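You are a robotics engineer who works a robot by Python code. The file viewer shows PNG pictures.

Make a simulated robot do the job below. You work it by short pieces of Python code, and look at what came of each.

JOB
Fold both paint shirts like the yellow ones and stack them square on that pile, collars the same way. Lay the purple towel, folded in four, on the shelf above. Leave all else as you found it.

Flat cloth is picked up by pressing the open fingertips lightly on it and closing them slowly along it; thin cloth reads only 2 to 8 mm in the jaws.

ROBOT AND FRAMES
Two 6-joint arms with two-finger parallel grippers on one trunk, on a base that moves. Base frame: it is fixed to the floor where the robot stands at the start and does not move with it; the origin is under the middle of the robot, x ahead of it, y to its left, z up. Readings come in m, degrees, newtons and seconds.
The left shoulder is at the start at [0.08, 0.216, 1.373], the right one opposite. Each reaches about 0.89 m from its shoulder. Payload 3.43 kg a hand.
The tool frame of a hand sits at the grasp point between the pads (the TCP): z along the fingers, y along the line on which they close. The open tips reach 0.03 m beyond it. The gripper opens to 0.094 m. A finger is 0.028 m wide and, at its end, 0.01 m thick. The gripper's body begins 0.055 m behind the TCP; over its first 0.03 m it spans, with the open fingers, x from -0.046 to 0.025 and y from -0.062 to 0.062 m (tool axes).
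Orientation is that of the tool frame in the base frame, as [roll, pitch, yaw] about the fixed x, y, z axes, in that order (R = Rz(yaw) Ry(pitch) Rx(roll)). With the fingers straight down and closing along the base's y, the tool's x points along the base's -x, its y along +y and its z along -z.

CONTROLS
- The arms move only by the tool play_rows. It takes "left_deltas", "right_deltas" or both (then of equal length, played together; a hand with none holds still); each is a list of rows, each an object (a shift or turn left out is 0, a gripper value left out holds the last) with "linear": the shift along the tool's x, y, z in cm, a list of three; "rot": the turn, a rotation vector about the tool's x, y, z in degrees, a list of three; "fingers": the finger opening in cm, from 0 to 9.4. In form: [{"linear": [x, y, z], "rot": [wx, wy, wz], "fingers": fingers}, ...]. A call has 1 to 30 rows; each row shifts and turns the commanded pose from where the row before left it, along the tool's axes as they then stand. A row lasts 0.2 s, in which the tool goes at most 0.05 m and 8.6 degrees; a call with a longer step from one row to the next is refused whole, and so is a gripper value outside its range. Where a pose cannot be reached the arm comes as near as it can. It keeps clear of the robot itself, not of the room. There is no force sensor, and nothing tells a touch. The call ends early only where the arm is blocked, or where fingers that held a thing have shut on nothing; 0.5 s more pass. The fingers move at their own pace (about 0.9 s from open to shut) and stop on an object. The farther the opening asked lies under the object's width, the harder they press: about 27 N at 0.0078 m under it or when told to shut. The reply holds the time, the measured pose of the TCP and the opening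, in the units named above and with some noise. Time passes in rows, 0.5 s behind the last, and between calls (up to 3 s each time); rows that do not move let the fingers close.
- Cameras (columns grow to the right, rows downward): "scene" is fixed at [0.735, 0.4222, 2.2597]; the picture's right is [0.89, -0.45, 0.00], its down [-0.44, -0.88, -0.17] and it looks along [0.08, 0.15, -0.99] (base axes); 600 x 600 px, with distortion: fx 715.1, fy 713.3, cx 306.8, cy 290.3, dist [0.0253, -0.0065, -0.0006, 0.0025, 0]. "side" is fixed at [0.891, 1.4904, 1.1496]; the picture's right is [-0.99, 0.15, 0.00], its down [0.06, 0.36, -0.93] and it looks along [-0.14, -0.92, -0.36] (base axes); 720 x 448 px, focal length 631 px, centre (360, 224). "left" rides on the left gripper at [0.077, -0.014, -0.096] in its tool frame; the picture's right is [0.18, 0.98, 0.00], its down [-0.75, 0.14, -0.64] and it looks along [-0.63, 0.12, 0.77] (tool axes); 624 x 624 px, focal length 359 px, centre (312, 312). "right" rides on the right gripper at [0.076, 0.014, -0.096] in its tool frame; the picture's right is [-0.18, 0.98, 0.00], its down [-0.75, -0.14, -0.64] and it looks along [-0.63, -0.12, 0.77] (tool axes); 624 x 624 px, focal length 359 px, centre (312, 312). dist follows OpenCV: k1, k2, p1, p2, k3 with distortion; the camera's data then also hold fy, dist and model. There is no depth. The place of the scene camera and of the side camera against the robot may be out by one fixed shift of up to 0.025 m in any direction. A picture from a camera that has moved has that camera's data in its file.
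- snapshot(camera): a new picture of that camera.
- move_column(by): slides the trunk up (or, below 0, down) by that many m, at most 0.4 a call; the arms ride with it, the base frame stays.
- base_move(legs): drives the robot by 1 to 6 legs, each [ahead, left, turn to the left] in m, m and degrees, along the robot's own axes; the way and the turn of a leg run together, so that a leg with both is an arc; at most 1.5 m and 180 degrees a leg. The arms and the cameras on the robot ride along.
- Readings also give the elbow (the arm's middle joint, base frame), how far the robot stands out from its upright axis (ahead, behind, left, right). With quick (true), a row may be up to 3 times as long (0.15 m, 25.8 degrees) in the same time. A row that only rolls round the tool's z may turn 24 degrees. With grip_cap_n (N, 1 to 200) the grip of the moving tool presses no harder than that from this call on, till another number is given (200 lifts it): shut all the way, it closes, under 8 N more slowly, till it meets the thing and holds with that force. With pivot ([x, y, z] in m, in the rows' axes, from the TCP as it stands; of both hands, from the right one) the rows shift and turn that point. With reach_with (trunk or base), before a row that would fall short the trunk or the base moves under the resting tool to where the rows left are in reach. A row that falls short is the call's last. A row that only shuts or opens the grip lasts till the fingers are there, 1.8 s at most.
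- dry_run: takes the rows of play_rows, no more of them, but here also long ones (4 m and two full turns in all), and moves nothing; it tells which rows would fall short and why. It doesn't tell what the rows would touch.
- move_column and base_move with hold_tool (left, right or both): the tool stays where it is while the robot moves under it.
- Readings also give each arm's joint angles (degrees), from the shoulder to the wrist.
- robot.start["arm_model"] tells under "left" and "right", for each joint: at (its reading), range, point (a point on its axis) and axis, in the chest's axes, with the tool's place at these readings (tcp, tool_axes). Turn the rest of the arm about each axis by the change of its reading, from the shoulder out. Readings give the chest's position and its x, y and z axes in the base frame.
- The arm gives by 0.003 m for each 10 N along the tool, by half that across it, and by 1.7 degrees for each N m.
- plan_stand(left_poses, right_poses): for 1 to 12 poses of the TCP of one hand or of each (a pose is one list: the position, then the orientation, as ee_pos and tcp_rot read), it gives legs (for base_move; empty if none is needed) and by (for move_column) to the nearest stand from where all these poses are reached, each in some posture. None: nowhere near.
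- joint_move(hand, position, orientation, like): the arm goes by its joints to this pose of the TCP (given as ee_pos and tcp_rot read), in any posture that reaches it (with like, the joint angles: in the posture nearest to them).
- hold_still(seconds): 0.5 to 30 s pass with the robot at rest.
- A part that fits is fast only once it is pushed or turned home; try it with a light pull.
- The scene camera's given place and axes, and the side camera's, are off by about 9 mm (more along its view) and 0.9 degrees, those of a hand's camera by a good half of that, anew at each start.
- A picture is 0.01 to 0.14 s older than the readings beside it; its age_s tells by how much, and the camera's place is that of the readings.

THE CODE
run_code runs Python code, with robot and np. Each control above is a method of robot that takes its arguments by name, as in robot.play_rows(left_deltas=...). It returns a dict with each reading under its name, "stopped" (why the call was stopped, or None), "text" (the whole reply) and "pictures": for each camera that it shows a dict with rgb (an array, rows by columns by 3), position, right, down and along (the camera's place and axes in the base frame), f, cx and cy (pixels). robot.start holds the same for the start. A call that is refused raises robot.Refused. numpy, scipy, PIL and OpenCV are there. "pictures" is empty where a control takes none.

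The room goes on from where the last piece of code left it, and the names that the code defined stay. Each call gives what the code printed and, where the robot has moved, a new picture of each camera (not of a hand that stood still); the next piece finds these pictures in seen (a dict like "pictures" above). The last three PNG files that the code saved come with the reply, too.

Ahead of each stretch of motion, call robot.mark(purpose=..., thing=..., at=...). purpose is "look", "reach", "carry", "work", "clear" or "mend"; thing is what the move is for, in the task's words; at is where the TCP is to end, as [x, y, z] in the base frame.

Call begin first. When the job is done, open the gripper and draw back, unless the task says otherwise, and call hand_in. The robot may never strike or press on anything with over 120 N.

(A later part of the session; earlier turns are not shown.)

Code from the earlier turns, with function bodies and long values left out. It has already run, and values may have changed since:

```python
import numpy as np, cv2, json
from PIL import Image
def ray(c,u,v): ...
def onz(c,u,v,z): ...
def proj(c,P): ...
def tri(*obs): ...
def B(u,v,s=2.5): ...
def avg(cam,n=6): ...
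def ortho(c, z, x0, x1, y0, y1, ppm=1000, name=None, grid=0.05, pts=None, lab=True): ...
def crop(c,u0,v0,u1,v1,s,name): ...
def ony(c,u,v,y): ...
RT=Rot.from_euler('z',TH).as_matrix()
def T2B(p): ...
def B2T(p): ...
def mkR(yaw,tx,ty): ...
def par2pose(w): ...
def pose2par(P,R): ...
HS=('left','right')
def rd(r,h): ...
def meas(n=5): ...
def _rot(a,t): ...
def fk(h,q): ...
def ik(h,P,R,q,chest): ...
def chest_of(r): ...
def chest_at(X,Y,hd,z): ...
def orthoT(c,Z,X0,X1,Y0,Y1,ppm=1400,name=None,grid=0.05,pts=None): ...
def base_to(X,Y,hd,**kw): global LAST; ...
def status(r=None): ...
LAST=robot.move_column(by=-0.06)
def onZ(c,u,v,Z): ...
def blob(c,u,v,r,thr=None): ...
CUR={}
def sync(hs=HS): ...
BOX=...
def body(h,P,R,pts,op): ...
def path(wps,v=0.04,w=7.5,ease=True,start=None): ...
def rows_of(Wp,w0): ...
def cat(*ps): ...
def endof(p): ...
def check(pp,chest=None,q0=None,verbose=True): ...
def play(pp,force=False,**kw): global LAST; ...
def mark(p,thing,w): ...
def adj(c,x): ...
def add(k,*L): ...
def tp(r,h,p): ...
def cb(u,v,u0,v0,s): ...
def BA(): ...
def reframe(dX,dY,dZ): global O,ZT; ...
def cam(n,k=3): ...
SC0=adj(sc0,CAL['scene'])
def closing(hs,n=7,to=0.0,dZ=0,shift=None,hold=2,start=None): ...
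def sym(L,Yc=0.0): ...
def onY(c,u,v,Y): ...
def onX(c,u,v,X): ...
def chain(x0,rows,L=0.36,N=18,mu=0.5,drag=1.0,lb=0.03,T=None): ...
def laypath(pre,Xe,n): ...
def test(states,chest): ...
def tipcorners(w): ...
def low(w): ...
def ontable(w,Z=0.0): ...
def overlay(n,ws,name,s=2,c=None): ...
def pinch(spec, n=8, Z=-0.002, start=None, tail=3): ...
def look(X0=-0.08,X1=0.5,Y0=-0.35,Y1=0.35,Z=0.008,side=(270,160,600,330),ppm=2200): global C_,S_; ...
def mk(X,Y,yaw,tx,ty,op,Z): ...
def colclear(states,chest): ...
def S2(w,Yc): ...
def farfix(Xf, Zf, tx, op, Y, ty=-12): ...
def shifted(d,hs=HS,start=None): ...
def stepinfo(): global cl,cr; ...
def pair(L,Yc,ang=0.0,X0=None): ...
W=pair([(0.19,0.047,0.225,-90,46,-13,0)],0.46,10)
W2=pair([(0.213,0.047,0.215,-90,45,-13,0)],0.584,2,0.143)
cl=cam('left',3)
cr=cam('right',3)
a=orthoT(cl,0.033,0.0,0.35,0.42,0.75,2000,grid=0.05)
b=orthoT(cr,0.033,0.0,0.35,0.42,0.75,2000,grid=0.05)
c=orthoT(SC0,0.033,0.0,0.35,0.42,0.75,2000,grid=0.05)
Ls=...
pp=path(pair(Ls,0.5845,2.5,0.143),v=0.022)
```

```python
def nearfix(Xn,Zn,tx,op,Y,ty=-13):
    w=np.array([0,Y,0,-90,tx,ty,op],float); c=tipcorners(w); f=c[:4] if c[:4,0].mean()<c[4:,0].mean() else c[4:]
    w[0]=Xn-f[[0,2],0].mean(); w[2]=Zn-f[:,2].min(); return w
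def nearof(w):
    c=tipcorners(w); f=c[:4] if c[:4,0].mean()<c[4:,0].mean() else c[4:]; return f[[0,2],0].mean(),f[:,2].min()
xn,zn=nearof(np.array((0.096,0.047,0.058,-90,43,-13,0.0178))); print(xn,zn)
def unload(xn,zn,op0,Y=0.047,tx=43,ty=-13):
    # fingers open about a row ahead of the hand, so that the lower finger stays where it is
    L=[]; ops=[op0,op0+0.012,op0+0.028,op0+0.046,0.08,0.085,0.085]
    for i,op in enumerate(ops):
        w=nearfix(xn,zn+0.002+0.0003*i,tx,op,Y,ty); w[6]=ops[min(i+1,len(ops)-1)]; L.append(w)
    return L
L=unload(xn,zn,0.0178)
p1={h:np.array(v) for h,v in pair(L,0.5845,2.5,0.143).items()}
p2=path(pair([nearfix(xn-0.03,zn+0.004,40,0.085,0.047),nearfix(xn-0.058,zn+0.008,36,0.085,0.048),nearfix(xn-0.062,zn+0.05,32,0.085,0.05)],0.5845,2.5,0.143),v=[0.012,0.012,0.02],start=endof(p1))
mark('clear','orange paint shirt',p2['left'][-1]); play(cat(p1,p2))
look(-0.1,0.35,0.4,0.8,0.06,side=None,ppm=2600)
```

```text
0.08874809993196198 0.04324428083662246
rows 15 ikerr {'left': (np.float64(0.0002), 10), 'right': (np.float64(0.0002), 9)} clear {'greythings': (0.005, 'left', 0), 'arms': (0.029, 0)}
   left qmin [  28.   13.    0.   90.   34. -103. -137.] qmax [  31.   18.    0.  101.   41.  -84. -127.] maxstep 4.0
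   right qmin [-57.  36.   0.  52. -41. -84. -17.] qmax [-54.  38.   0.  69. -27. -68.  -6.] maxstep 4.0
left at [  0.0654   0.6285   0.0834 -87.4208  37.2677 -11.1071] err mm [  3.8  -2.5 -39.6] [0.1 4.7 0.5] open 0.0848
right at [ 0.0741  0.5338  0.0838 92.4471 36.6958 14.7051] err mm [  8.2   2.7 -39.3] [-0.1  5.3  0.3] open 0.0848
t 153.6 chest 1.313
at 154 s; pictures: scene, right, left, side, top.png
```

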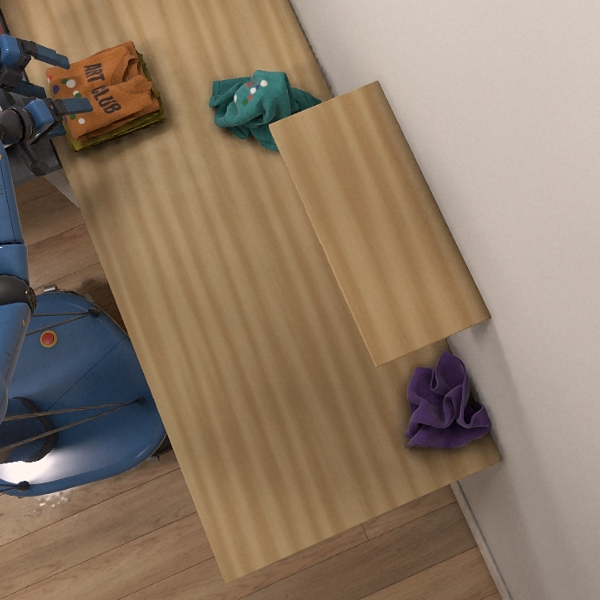

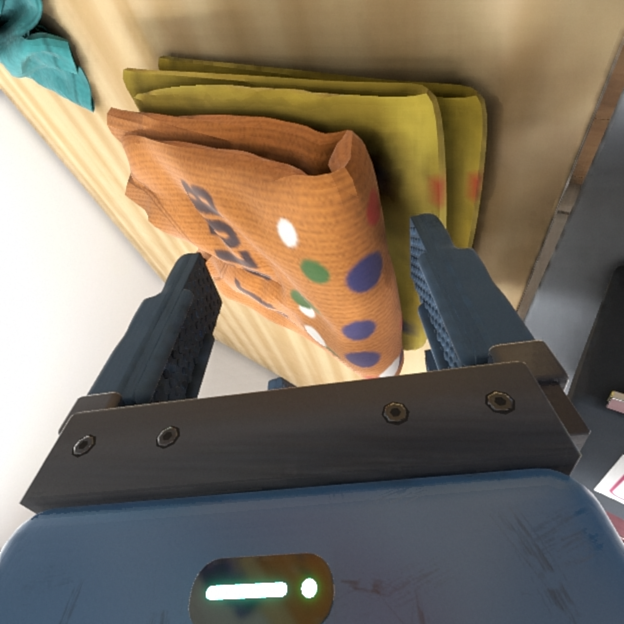

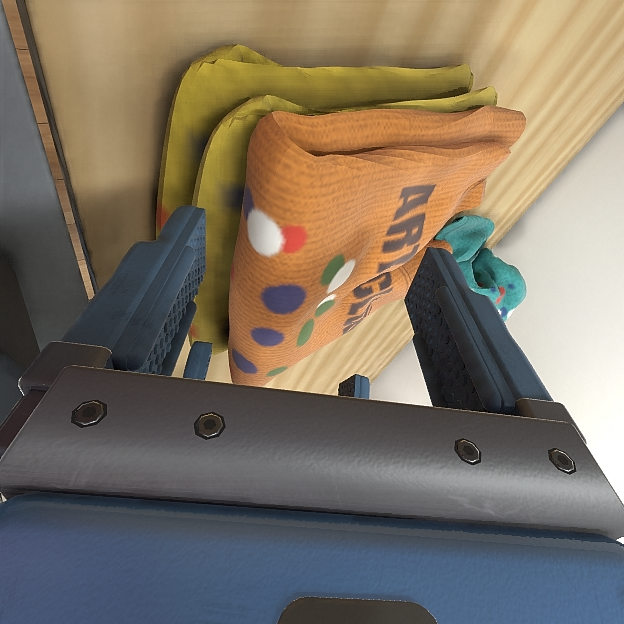

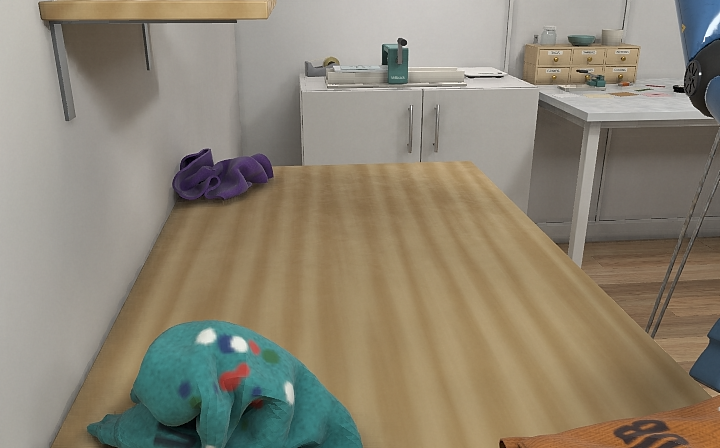

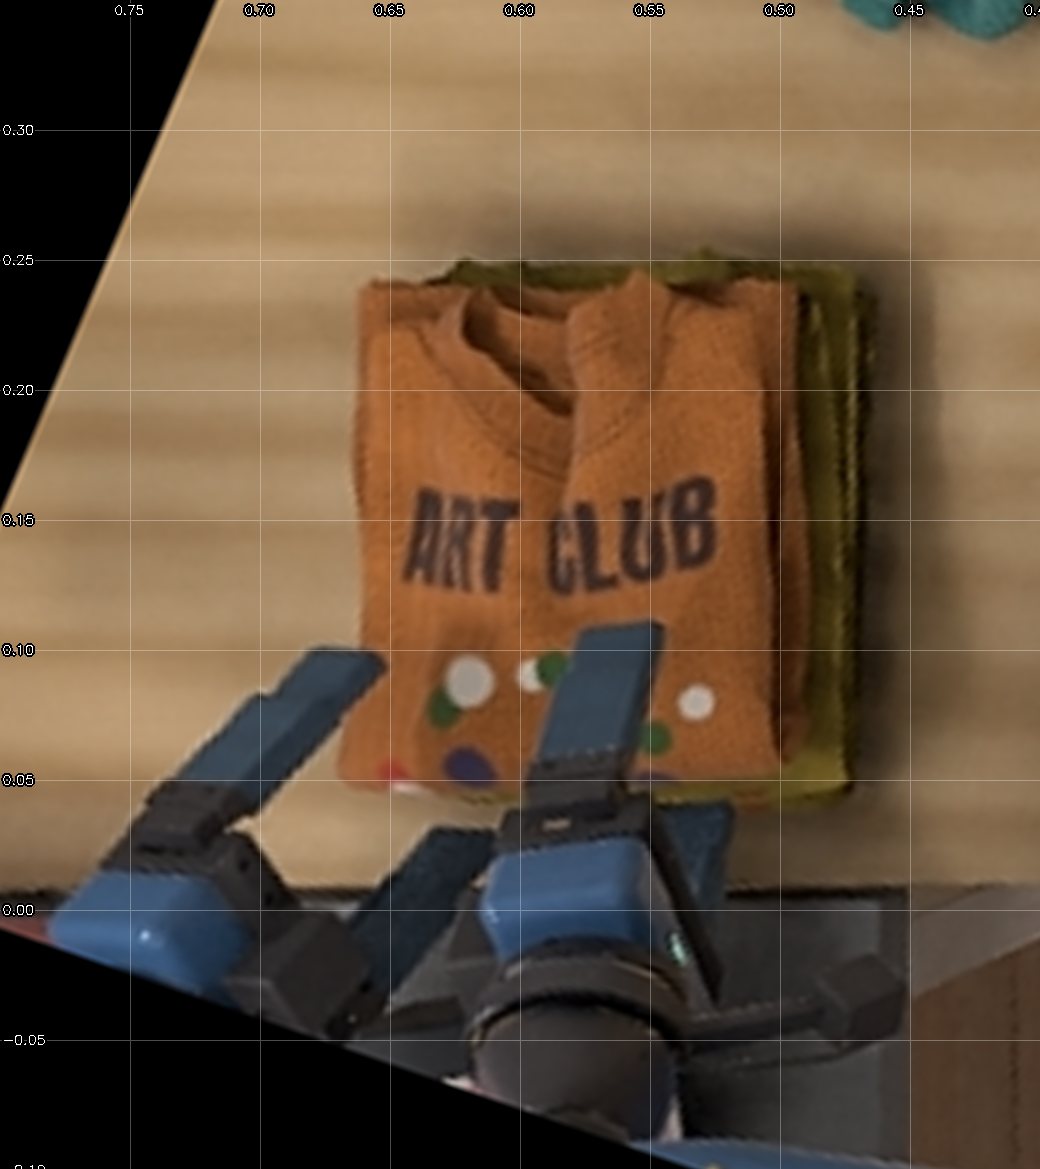

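```python
print(LAST['text']); status()
```

```text
time_s: 153.6
left_ee_pos: [0.5595, 1.2817, 0.8868]
left_tcp_rot: [142.7, 11.9, 85.3]
left_opening: 0.0848
left_joint angles: [31.3, 13.3, 0.0, 97.4, 36.2, -94.0, -132.3]
left_elbow: [0.238, 1.088, 0.969]
right_ee_pos: [0.5625, 1.1742, 0.8869]
right_tcp_rot: [-142.1, 12.2, -86.6]
right_opening: 0.0848
right_joint angles: [-57.0, 35.9, 0.0, 61.5, -33.4, -75.7, -11.6]
right_elbow: [0.358, 0.823, 1.041]
right hand out of reach, approached as far as the arm can: row 12 (row 12: the arm would meet the robot's body; short by 0.004 m and 1.0 degrees)
left joints allow a turn about the tool's z of: [40.0, -300.0]
right joints allow a turn about the tool's z of: [180.0, -160.0]
trunk travel left (down, up): [-0.645, 0.195]
robot x, y, heading: [0.1506, 0.7651, 18.5]
stands out: [0.61, 0.37, 0.5, 0.35]
chest position: [0.1533, 0.7677, 1.313]
chest axes: [[0.9485, 0.3167, -0.0004], [-0.3167, 0.9485, -0.0002], [0.0003, 0.0004, 1.0]]
left [  0.0654   0.6285   0.0834 -87.4208  37.2677 -11.1071] open 0.0848 q [31.3, 13.3, 0.0, 97.4, 36.2, -94.0, -132.3]
right [ 0.0741  0.5338  0.0838 92.4471 36.6958 14.7051] open 0.0848 q [-57.0, 35.9, 0.0, 61.5, -33.4, -75.7, -11.6]
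t 153.6 base T [-0.3316  0.0949] 21.75 chest z 1.313 stopped None
at 154 s; pictures: none, as the robot has not moved
```

```python
def dry(pp):
    a={h+'_deltas':rows_of(pp[h][:30],CUR[h]) for h in pp}; return robot.dry_run(**a)
sync()
def onZw(w,Z): return ontable(w,Z)
Ls=[(0.075,0.05,0.125,-90,38,-13,0.06),(0.16,0.047,0.115,-90,40,-13,0.012),onZw((0.2,0.045,0,-90,40,-13,0.004),0.075),onZw((0.203,0.045,0,-90,40,-13,0.004),0.056),onZw((0.204,0.058,0,-90,40,-13,0.004),0.055),(0.2,0.06,0.11,-90,40,-13,0.004)]
pp=path(pair(Ls,0.585,2.5,0.143),v=[0.03,0.035,0.025,0.01,0.005,0.02]); check(pp); r=dry(pp); print(r['text'], r.keys())
```

```text
rows 14 ikerr {'left': (np.float64(0.0001), 9), 'right': (np.float64(0.0), 13)} clear {'greythings': (0.03, 'left', 0), 'arms': (0.031, 6)}
   left qmin [  20.   14.    0.   69.   35.  -98. -133.] qmax [  31.   29.    0.  101.   38.  -76. -127.] maxstep 7.0
   right qmin [-57.  36.   0.  33. -36. -81. -20.] qmax [-45.  49.   0.  68. -32. -56. -11.] maxstep 9.0
every row is in reach dict_keys(['stopped', 'text', 'every row is in reach', 'pictures'])
at 154 s; pictures: scene, side
```

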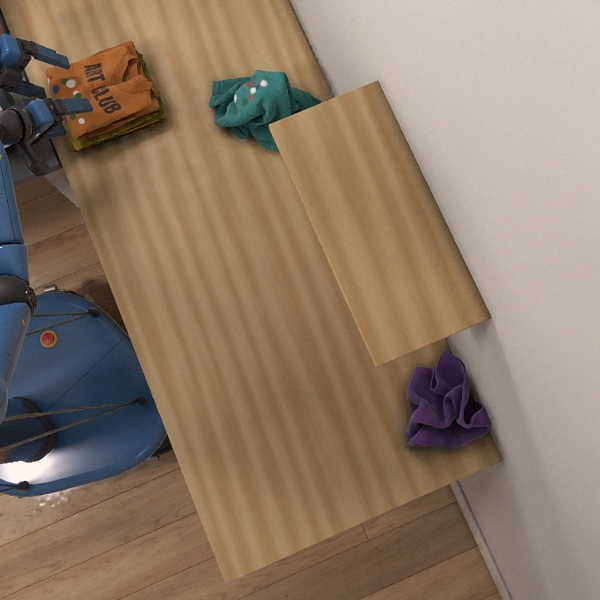

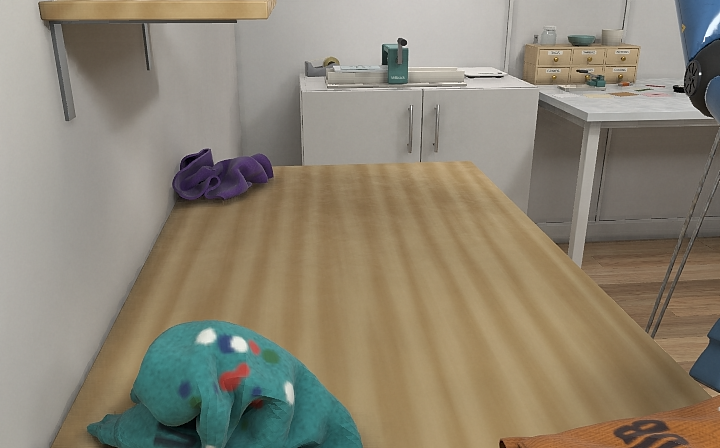

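```python
def play(pp,force=False,**kw):
    global LAST
    e,c,_=check(pp)
    if not force and (e>0.003 or c<0.004): raise RuntimeError('plan not clean')
    N=len(next(iter(pp.values()))); nch=int(np.ceil(N/30)); b=np.linspace(0,N,nch+1).round().astype(int)
    for i0,i1 in zip(b[:-1],b[1:]):
        a={h+'_deltas':rows_of(pp[h][i0:i1],CUR[h]) for h in pp}
        d=robot.dry_run(**a)
        if 'every row is in reach' not in d['text']: raise RuntimeError('dry run: '+d['text'])
        LAST=robot.play_rows(**a,**kw)
        for h in pp: CUR[h]=pp[h][i1-1].copy()
        if LAST['stopped'] or 'out of reach' in LAST['text']: print('STOPPED',LAST['text']); sync(list(pp)); raise RuntimeError('stopped')
    for h in pp:
        m=pose2par(*rd(LAST,h)); d=m-CUR[h][:6]; d[3]=(d[3]+180)%360-180
        print(h,'at',m.round(4),'err mm',(d[:3]*1000).round(1),d[3:].round(1),'open',LAST[h+'_opening'])
    print('t',LAST['time_s'],'chest',LAST['chest position'][2])
    return LAST
pp=path(pair(Ls[:3],0.585,2.5,0.143),v=[0.03,0.035,0.025]); mark('work','orange paint shirt',pp['left'][-1]); play(pp); sync()
pp=path(pair(Ls[3:],0.585,2.5,0.143),v=[0.008,0.004,0.02]); play(pp)
look(-0.1,0.35,0.4,0.8,0.06,side=None,ppm=2600)
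```

```text
rows 7 ikerr {'left': (np.float64(0.0), 6), 'right': (np.float64(0.0), 6)} clear {'greythings': (0.03, 'left', 0), 'arms': (0.031, 6)}
   left qmin [  21.   14.    0.   75.   35.  -98. -131.] qmax [  31.   27.    0.  101.   38.  -79. -127.] maxstep 7.0
   right qmin [-57.  36.   0.  40. -34. -81. -17.] qmax [-46.  47.   0.  68. -33. -60. -14.] maxstep 8.0
left at [  0.1982   0.6328   0.0851 -87.4476  40.5963 -11.37  ] err mm [0.2 0.4 0.4] [ 0.1  0.1 -0.1] open 0.0038
right at [ 0.2026  0.5422  0.085  92.3107 39.6143 14.5639] err mm [ 0.7 -0.3  0.3] [-0.2  0.2 -0.2] open 0.0042
t 156.8 chest 1.313
rows 9 ikerr {'left': (np.float64(0.0002), 1), 'right': (np.float64(0.0002), 0)} clear {'arms': (0.031, 0)}
   left qmin [  20.   27.    0.   69.   35.  -82. -133.] qmax [  22.   29.    0.   76.   36.  -76. -129.] maxstep 4.0
   right qmin [-46.  43.   0.  32. -36. -67. -20.] qmax [-45.  49.   0.  53. -32. -56. -11.] maxstep 7.0
left at [  0.1975   0.6477   0.1102 -87.3476  40.6161 -11.2991] err mm [0.2 0.3 0.2] [ 0.2  0.1 -0.1] open 0.0038
right at [ 0.2022  0.5277  0.1093 92.86   39.391  14.8247] err mm [-0.4  0.1 -0.7] [ 0.4 -0.   0.1] open 0.0042
t 159.0 chest 1.313
at 159 s; pictures: scene, right, left, side, top.png
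```

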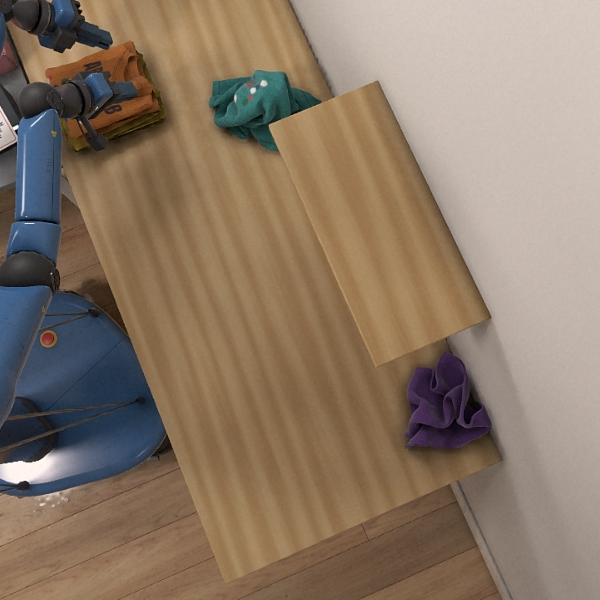

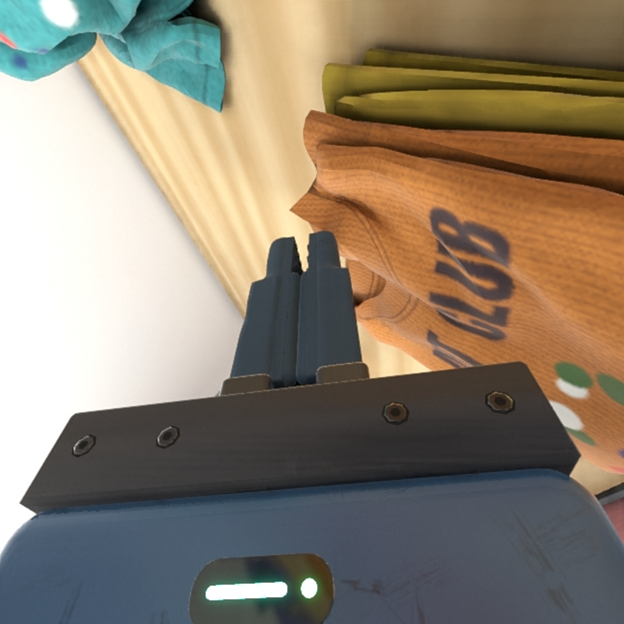

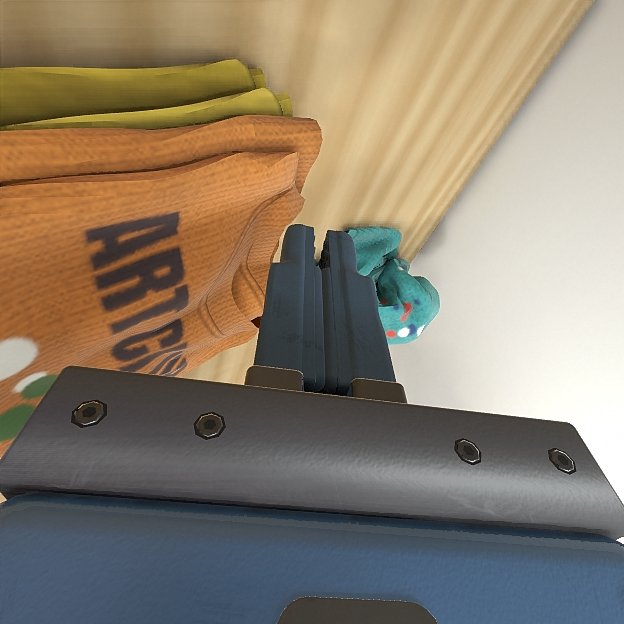

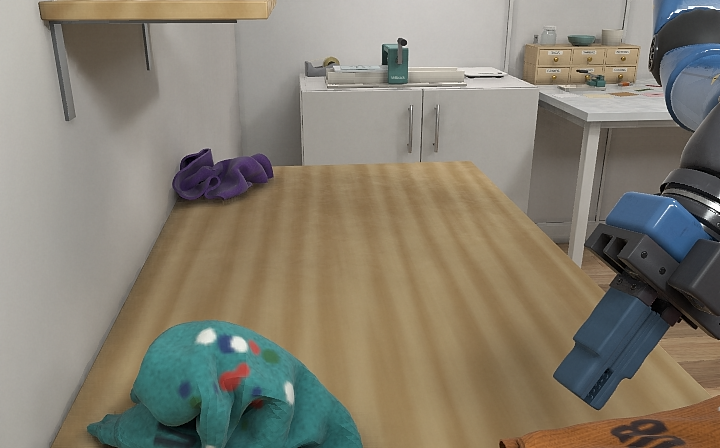

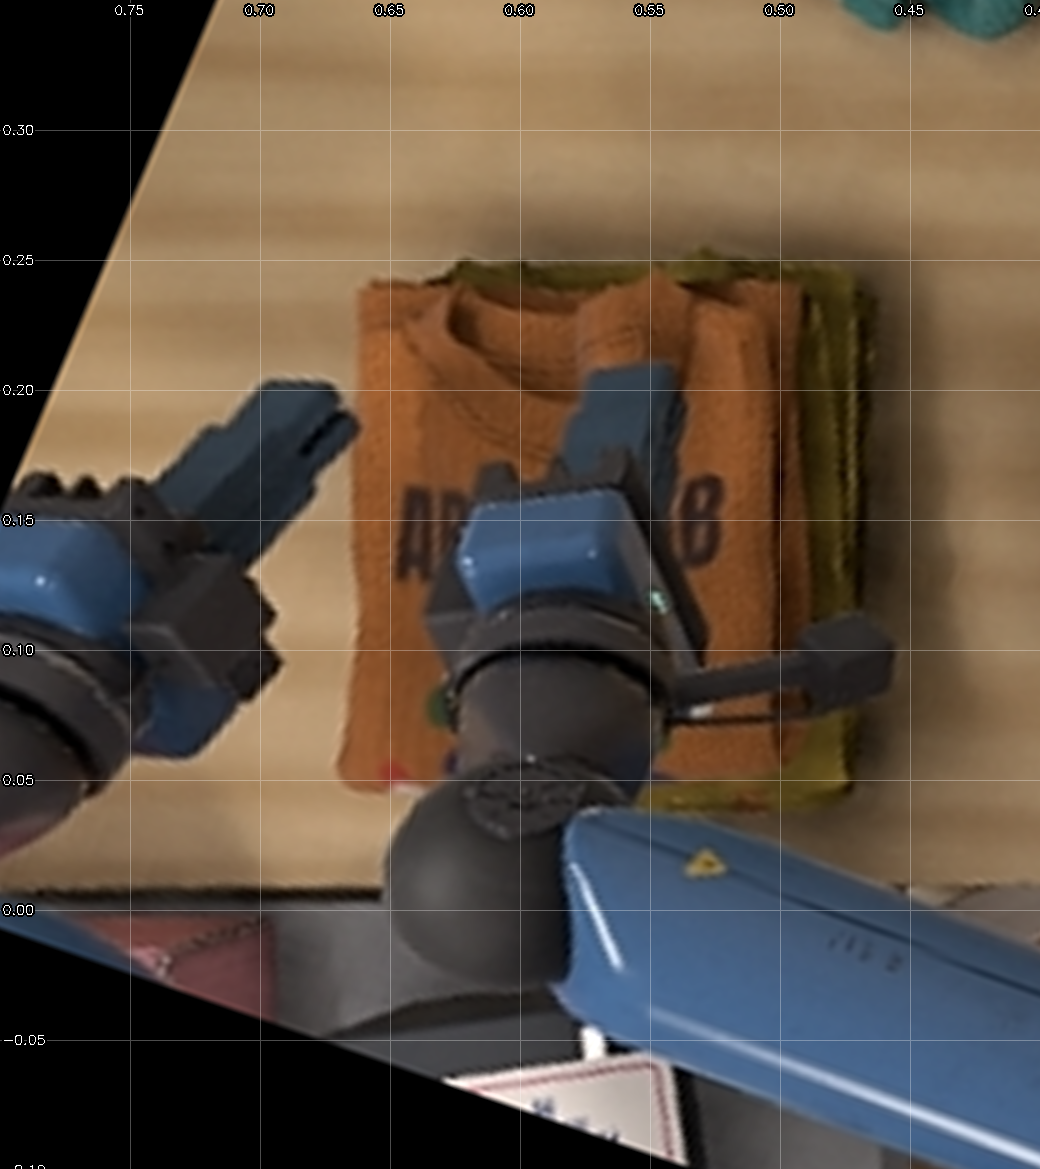

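```python
S_=cam('side',5); C_=cam('scene',10); cr=cam('right',3)
def enh(im,g=0.7): return (255*(im/255.)**g).astype(np.uint8)
Image.fromarray(enh(S_['rgb'][300:448,70:380])).resize((1550,740),Image.BICUBIC).save('a.png')
Image.fromarray(enh(orthoT(C_,0.02,0.28,0.62,0.25,0.6,3200,grid=0.05))).save('top.png')
Image.fromarray(enh(cr['rgb'][0:130,0:260])).resize((1300,650),Image.BICUBIC).save('b.png')
```

```text
at 159 s; pictures: a.png, top.png, b.png
```

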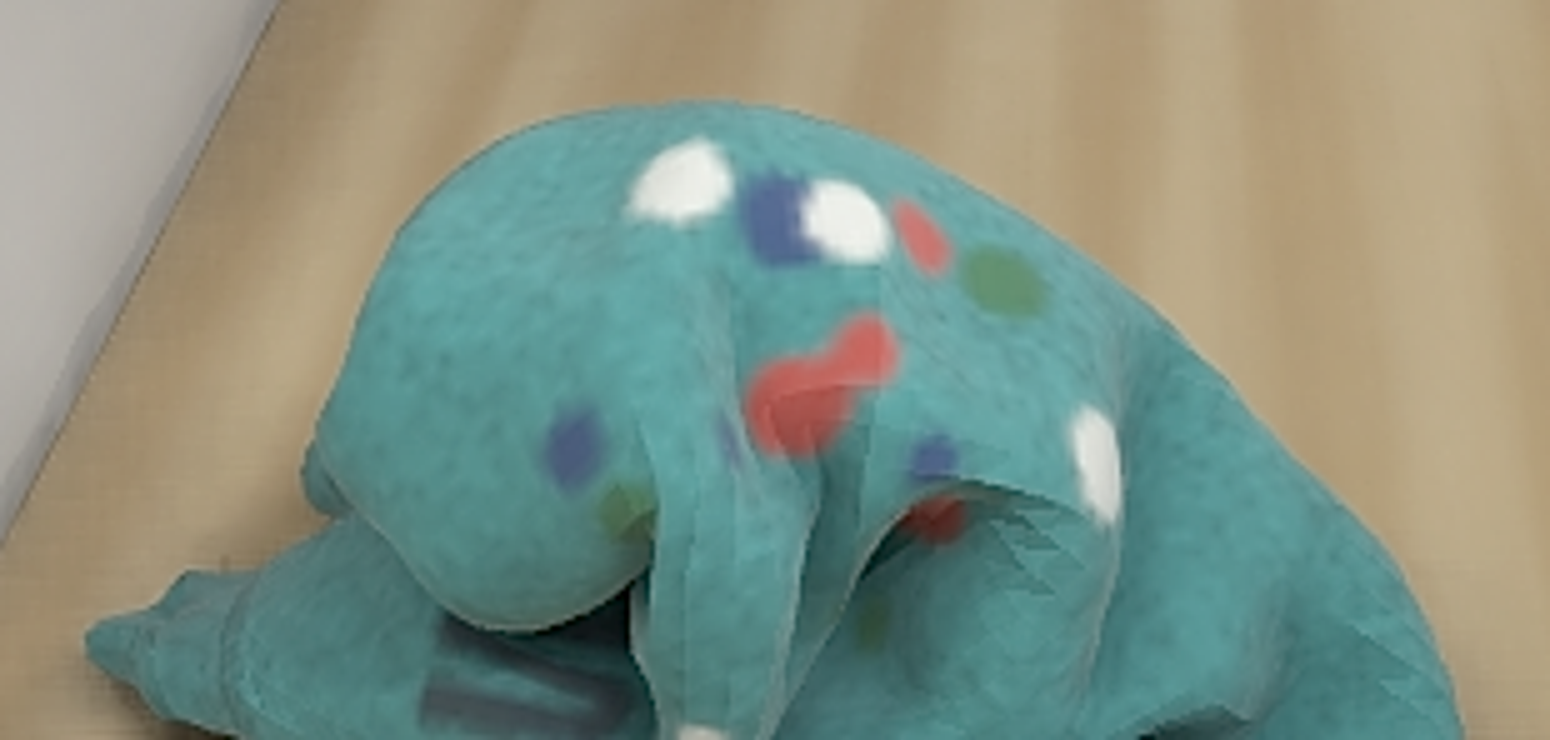

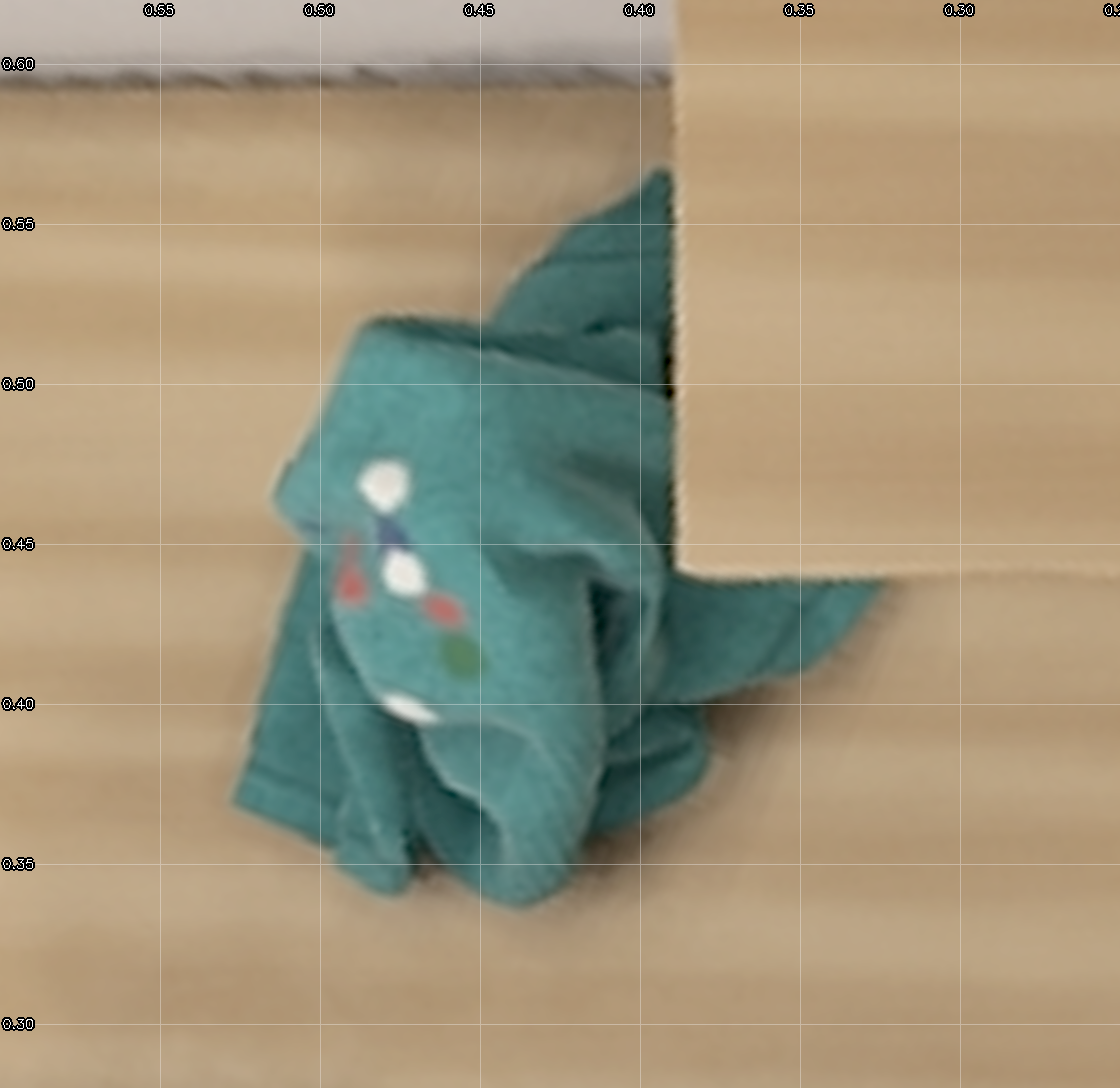

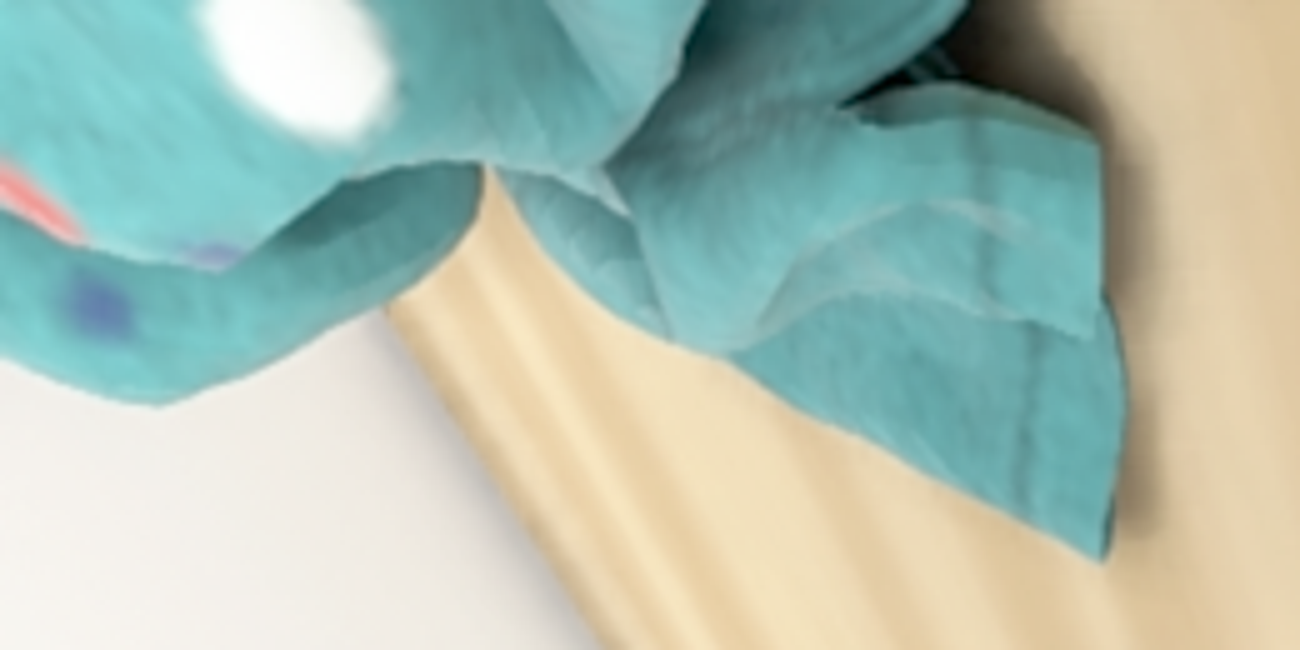

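```python
BOX['pile']=((0.035,0.485,0),(0.255,0.68,0.085))
mark('reach','teal paint shirt',(0.38,0.5,0.01,-90,30,0))
base_to(-0.26,0.095,20); status(); sync()
pp=path({'left':[(0.33,0.58,0.15,-90,34,-6,0.05),(0.385,0.50,0.15,-90,30,0,0.08)],'right':[(0.32,0.42,0.15,90,34,10,0.05),(0.375,0.33,0.14,90,30,8,0.08)]},v=0.04)
play(pp)
```

```text
left [  0.2882   0.6328   0.1095 -89.0476  40.263  -12.4991] open 0.0038 q [21.9, 29.3, 0.0, 76.3, 35.6, -82.4, -128.5]
right [ 0.2895  0.5127  0.1097 91.16   39.8135 13.6496] open 0.0042 q [-45.4, 42.6, 0.0, 53.0, -31.9, -67.1, -20.6]
t 160.9 base T [-0.2575  0.0987] 20.15 chest z 1.313 stopped None
rows 7 ikerr {'left': (np.float64(0.0), 6), 'right': (np.float64(0.0), 6)} clear {'pile': (0.035, 'right', 0)}
   left qmin [  -2.   30.    0.   78.    9.  -87. -126.] qmax [  20.   36.    0.   82.   33.  -84. -107.] maxstep 5.0
   right qmin [-44.  31.   0.  59. -30. -88. -47.] qmax [-26.  41.   0.  84. -15. -71. -24.] maxstep 9.0
left at [  0.3847   0.4992   0.1507 -90.1769  30.1001   0.0118] err mm [-0.3 -0.8  0.7] [-0.2  0.1  0. ] open 0.0804
right at [ 0.374   0.3299  0.1402 89.9695 30.0153  8.0506] err mm [-1.  -0.1  0.2] [-0.   0.   0.1] open 0.0802
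t 163.2 chest 1.313
at 163 s; pictures: scene, right, left, side
```

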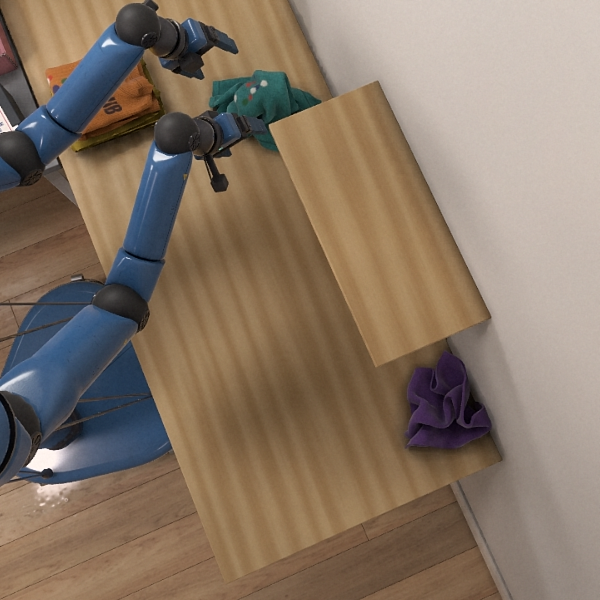

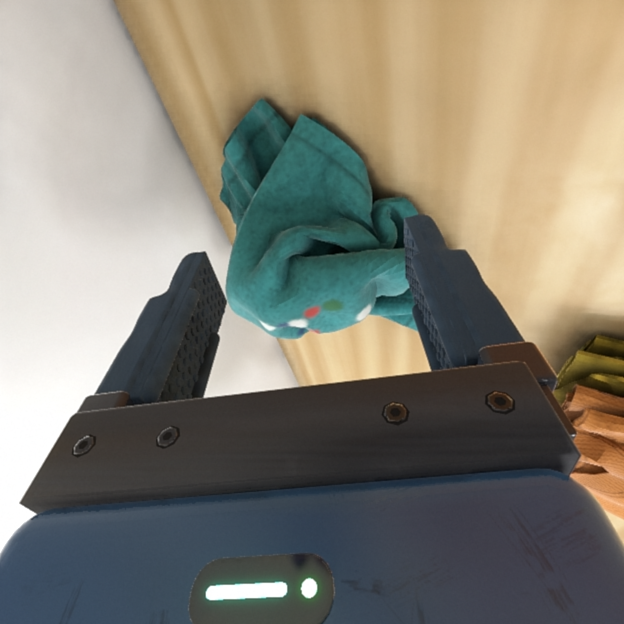

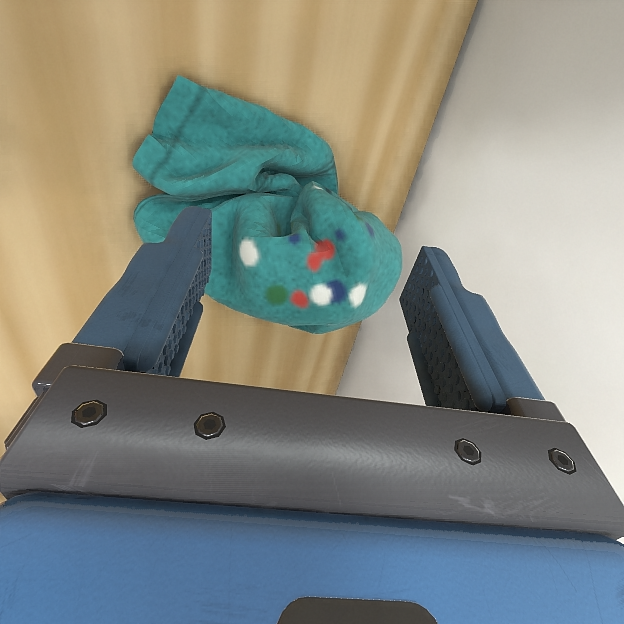

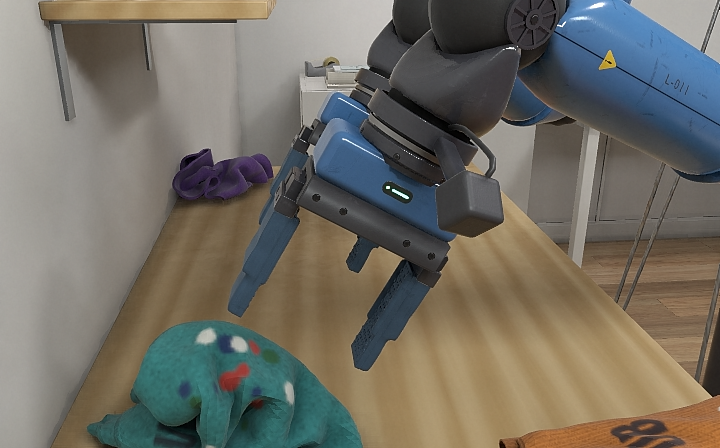

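```python
cl=cam('left',5); cr=cam('right',5)
Image.fromarray(enh(cl['rgb'][55:350,115:420])).resize((1372,1327),Image.BICUBIC).save('a.png')
Image.fromarray(enh(cr['rgb'][80:350,200:440])).resize((1200,1350),Image.BICUBIC).save('b.png')
a=orthoT(cl,0.01,0.3,0.62,0.25,0.6,2400); b=orthoT(cr,0.01,0.3,0.62,0.25,0.6,2400)
Image.fromarray(enh(np.concatenate([a,b],1))).save('top.png')
```

```text
at 163 s; pictures: a.png, b.png, top.png
```

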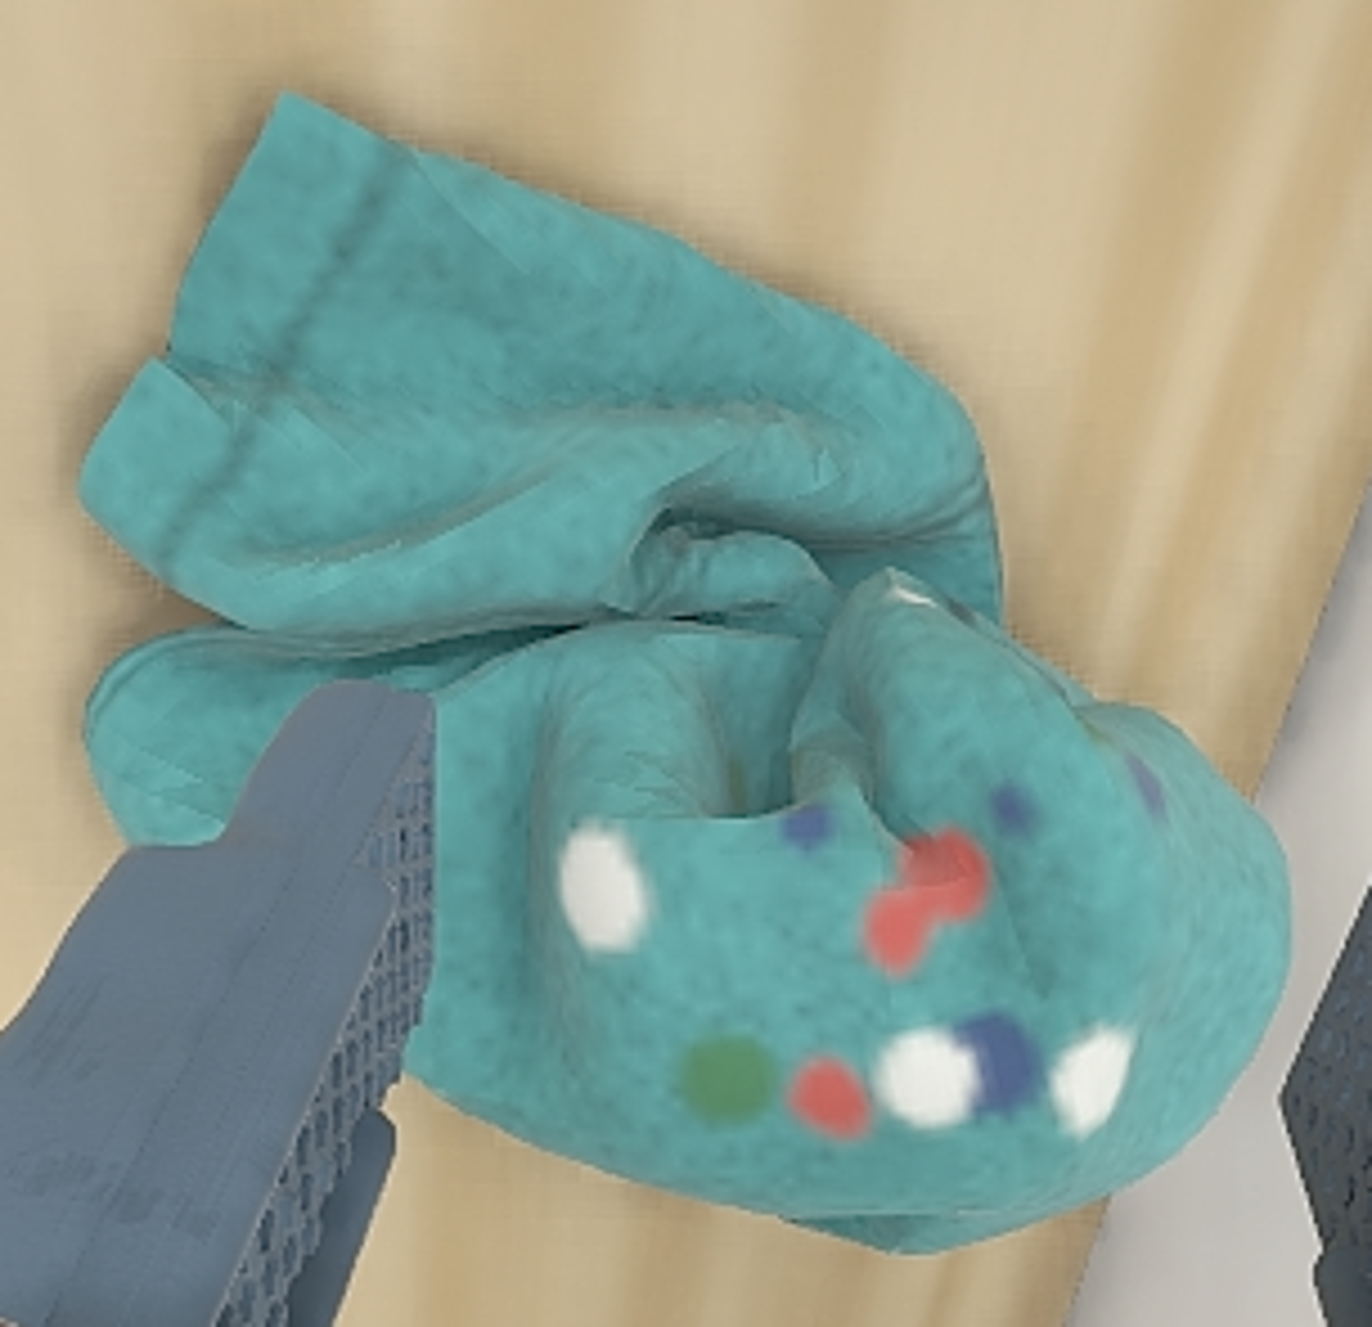

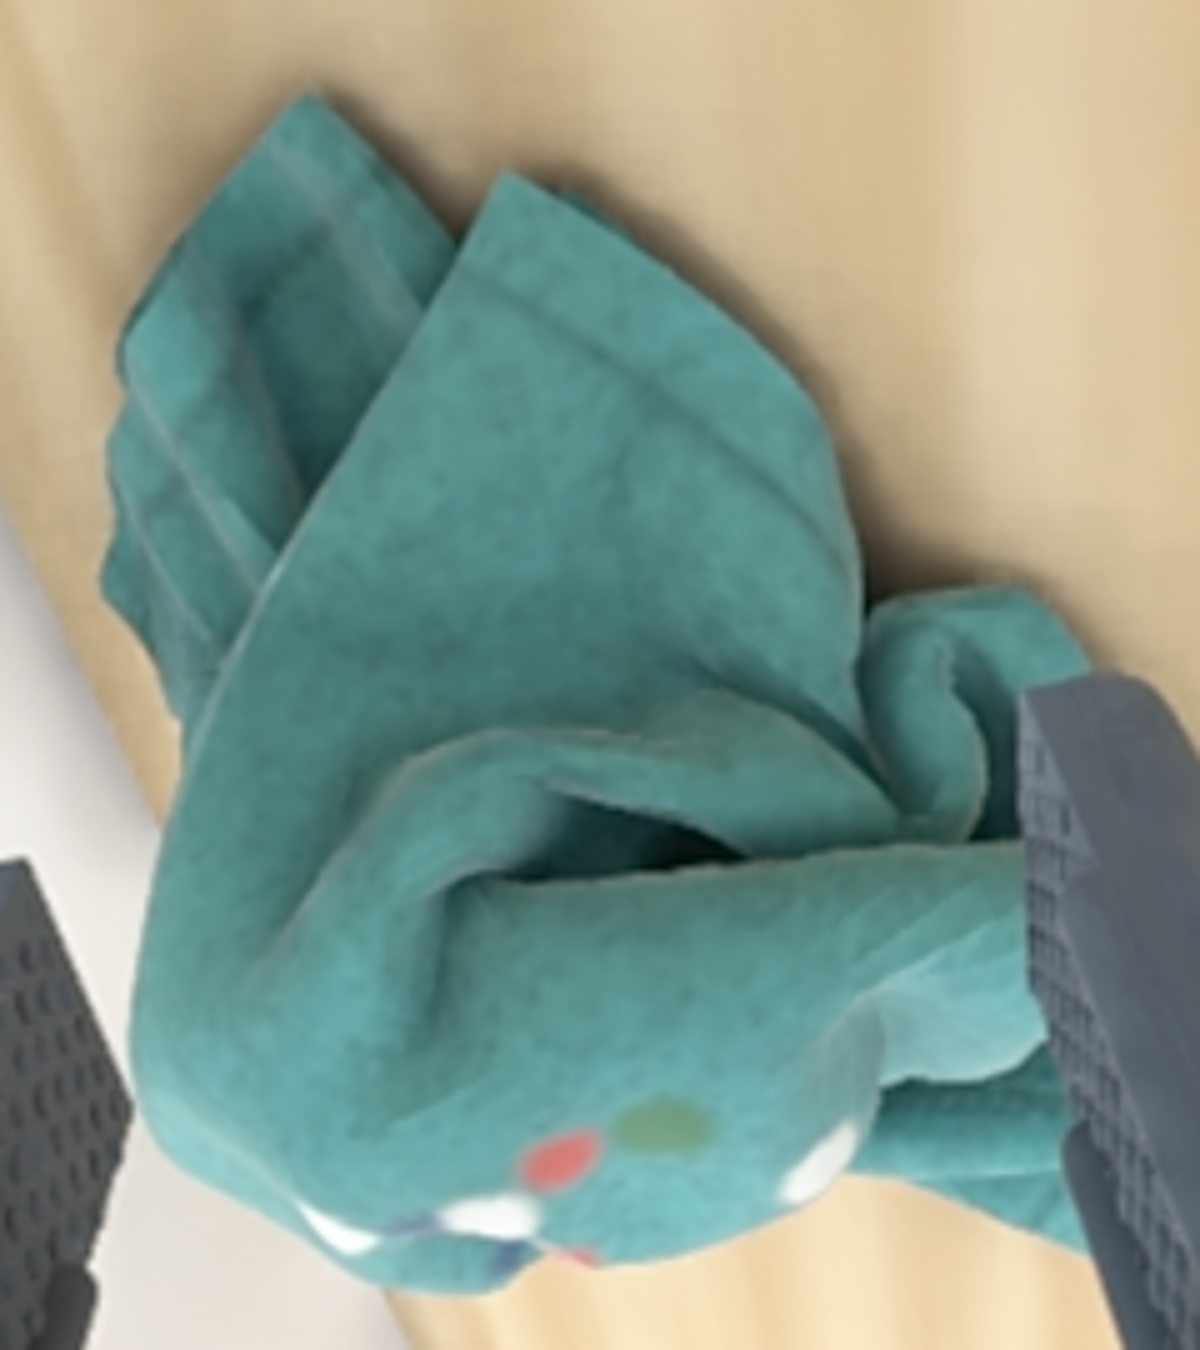

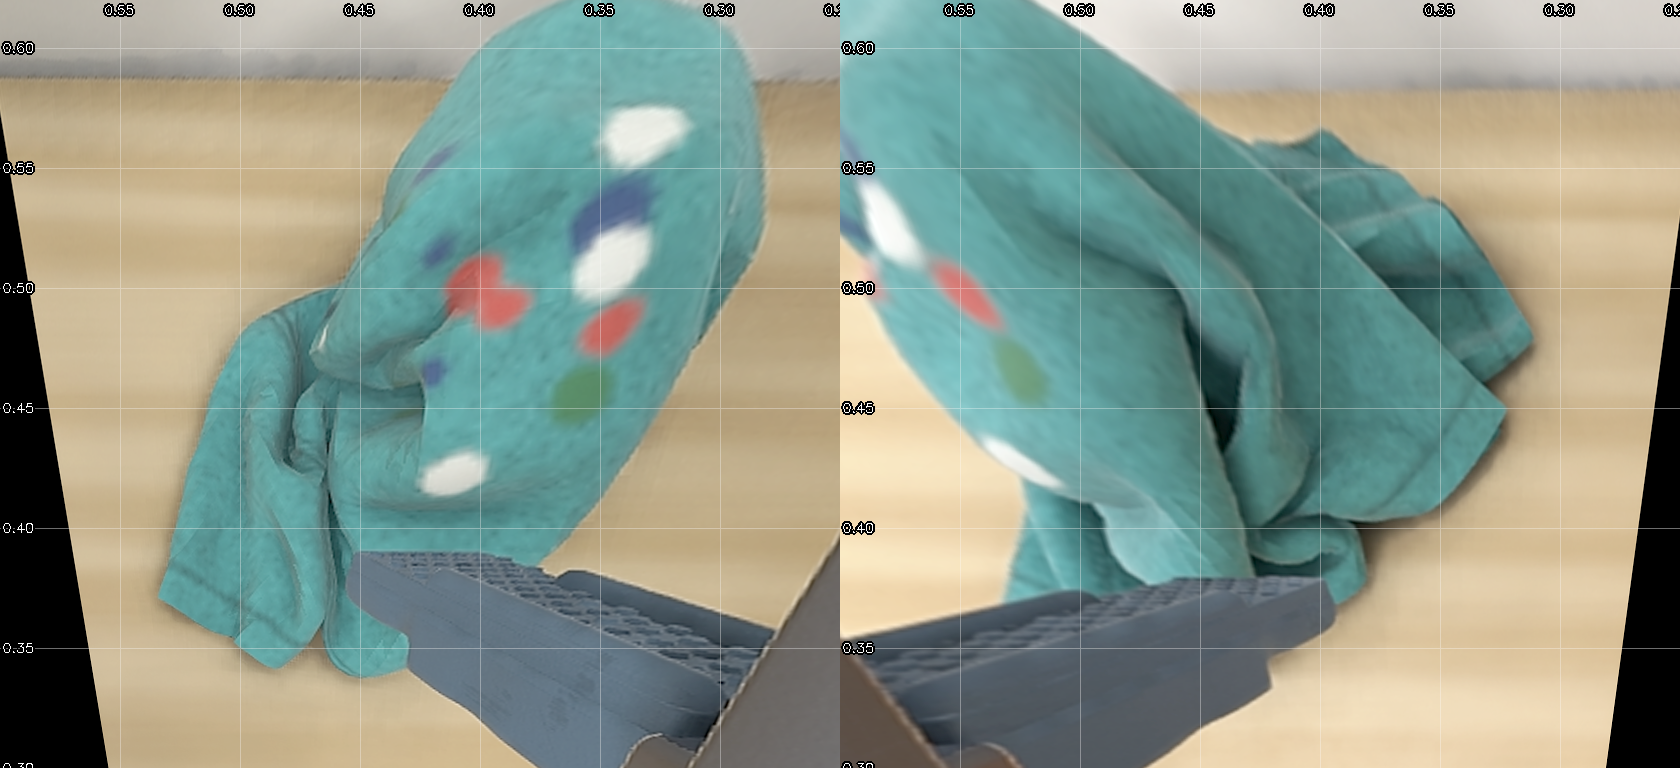

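```python
LAST=robot.move_column(by=-0.09,hold_tool='both'); status(); sync()
def lean(yaw,m,side=0):
    a=np.radians(yaw); return yaw,m*np.cos(a)-side*np.sin(a),m*np.sin(a)+side*np.cos(a)
gl=ontable((0.472,0.489,0,*lean(-22,43,-8),0.048),-0.0015); gr=ontable((0.514,0.349,0,*lean(33,43,6),0.038),-0.0015)
def back(w,d,dz=0): 
    w=np.array(w,float); z=RT.T@mkR(*w[3:6])[:,2]; w[:3]-=d*z; w[2]+=dz; return w
print(gl,gr); check({'left':np.array([gl]),'right':np.array([gr])})
overlay('left',[gl],'a.png',c=cl); overlay('right',[gr],'b.png',c=cr)
pp=path({'left':[(0.42,0.525,0.10,-55,36,-14,0.06),back(gl,0.03,0.025)],'right':[(0.43,0.31,0.10,60,34,18,0.055),back(gr,0.035,0.022)]},v=0.03); check(pp); print(dry(pp)['text'])
```

```text
left [  0.3844   0.4989   0.1515 -90.1769  30.1001   0.0118] open 0.0804 q [-1.9, 41.9, 0.0, 84.3, 9.0, -97.2, -104.9]
right [ 0.3745  0.3305  0.1416 90.0695 30.0012  8.103 ] open 0.0802 q [-25.9, 37.4, 0.0, 90.5, -15.6, -100.1, -50.6]
t 165.2 base T [-0.2575  0.0987] 20.15 chest z 1.2229 stopped None
[  0.472    0.489    0.0115 -22.      36.8721 -23.5256   0.048 ] [ 0.514   0.349   0.01   33.     32.795  28.4515  0.038 ]
rows 1 ikerr {'left': (np.float64(0.0073), 0), 'right': (np.float64(0.0001), 0)} clear {'table': (0.032, 'right', 0), 'pile': (0.049, 'left', 0)}
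   left qmin [  3.  67.   0.   3.  46. -51. -69.] qmax [  3.  67.   0.   3.  46. -51. -69.] maxstep 0
   right qmin [-13.  43.   0.  50.   7. -50.  -3.] qmax [-13.  43.   0.  50.   7. -50.  -3.] maxstep 0
rows 12 ikerr {'left': (np.float64(0.0), 11), 'right': (np.float64(0.0001), 0)} clear {'pile': (0.033, 'left', 10)}
   left qmin [  -1.   42.    0.   41.   11.  -96. -102.] qmax [  5.  52.   0.  83.  38. -70. -52.] maxstep 5.0
   right qmin [-25.  32.   0.  67. -15. -99. -48.] qmax [-12.  38.   0.  92.   7. -62.  -1.] maxstep 5.0
every row is in reach
at 165 s; pictures: scene, side, a.png, b.png
```

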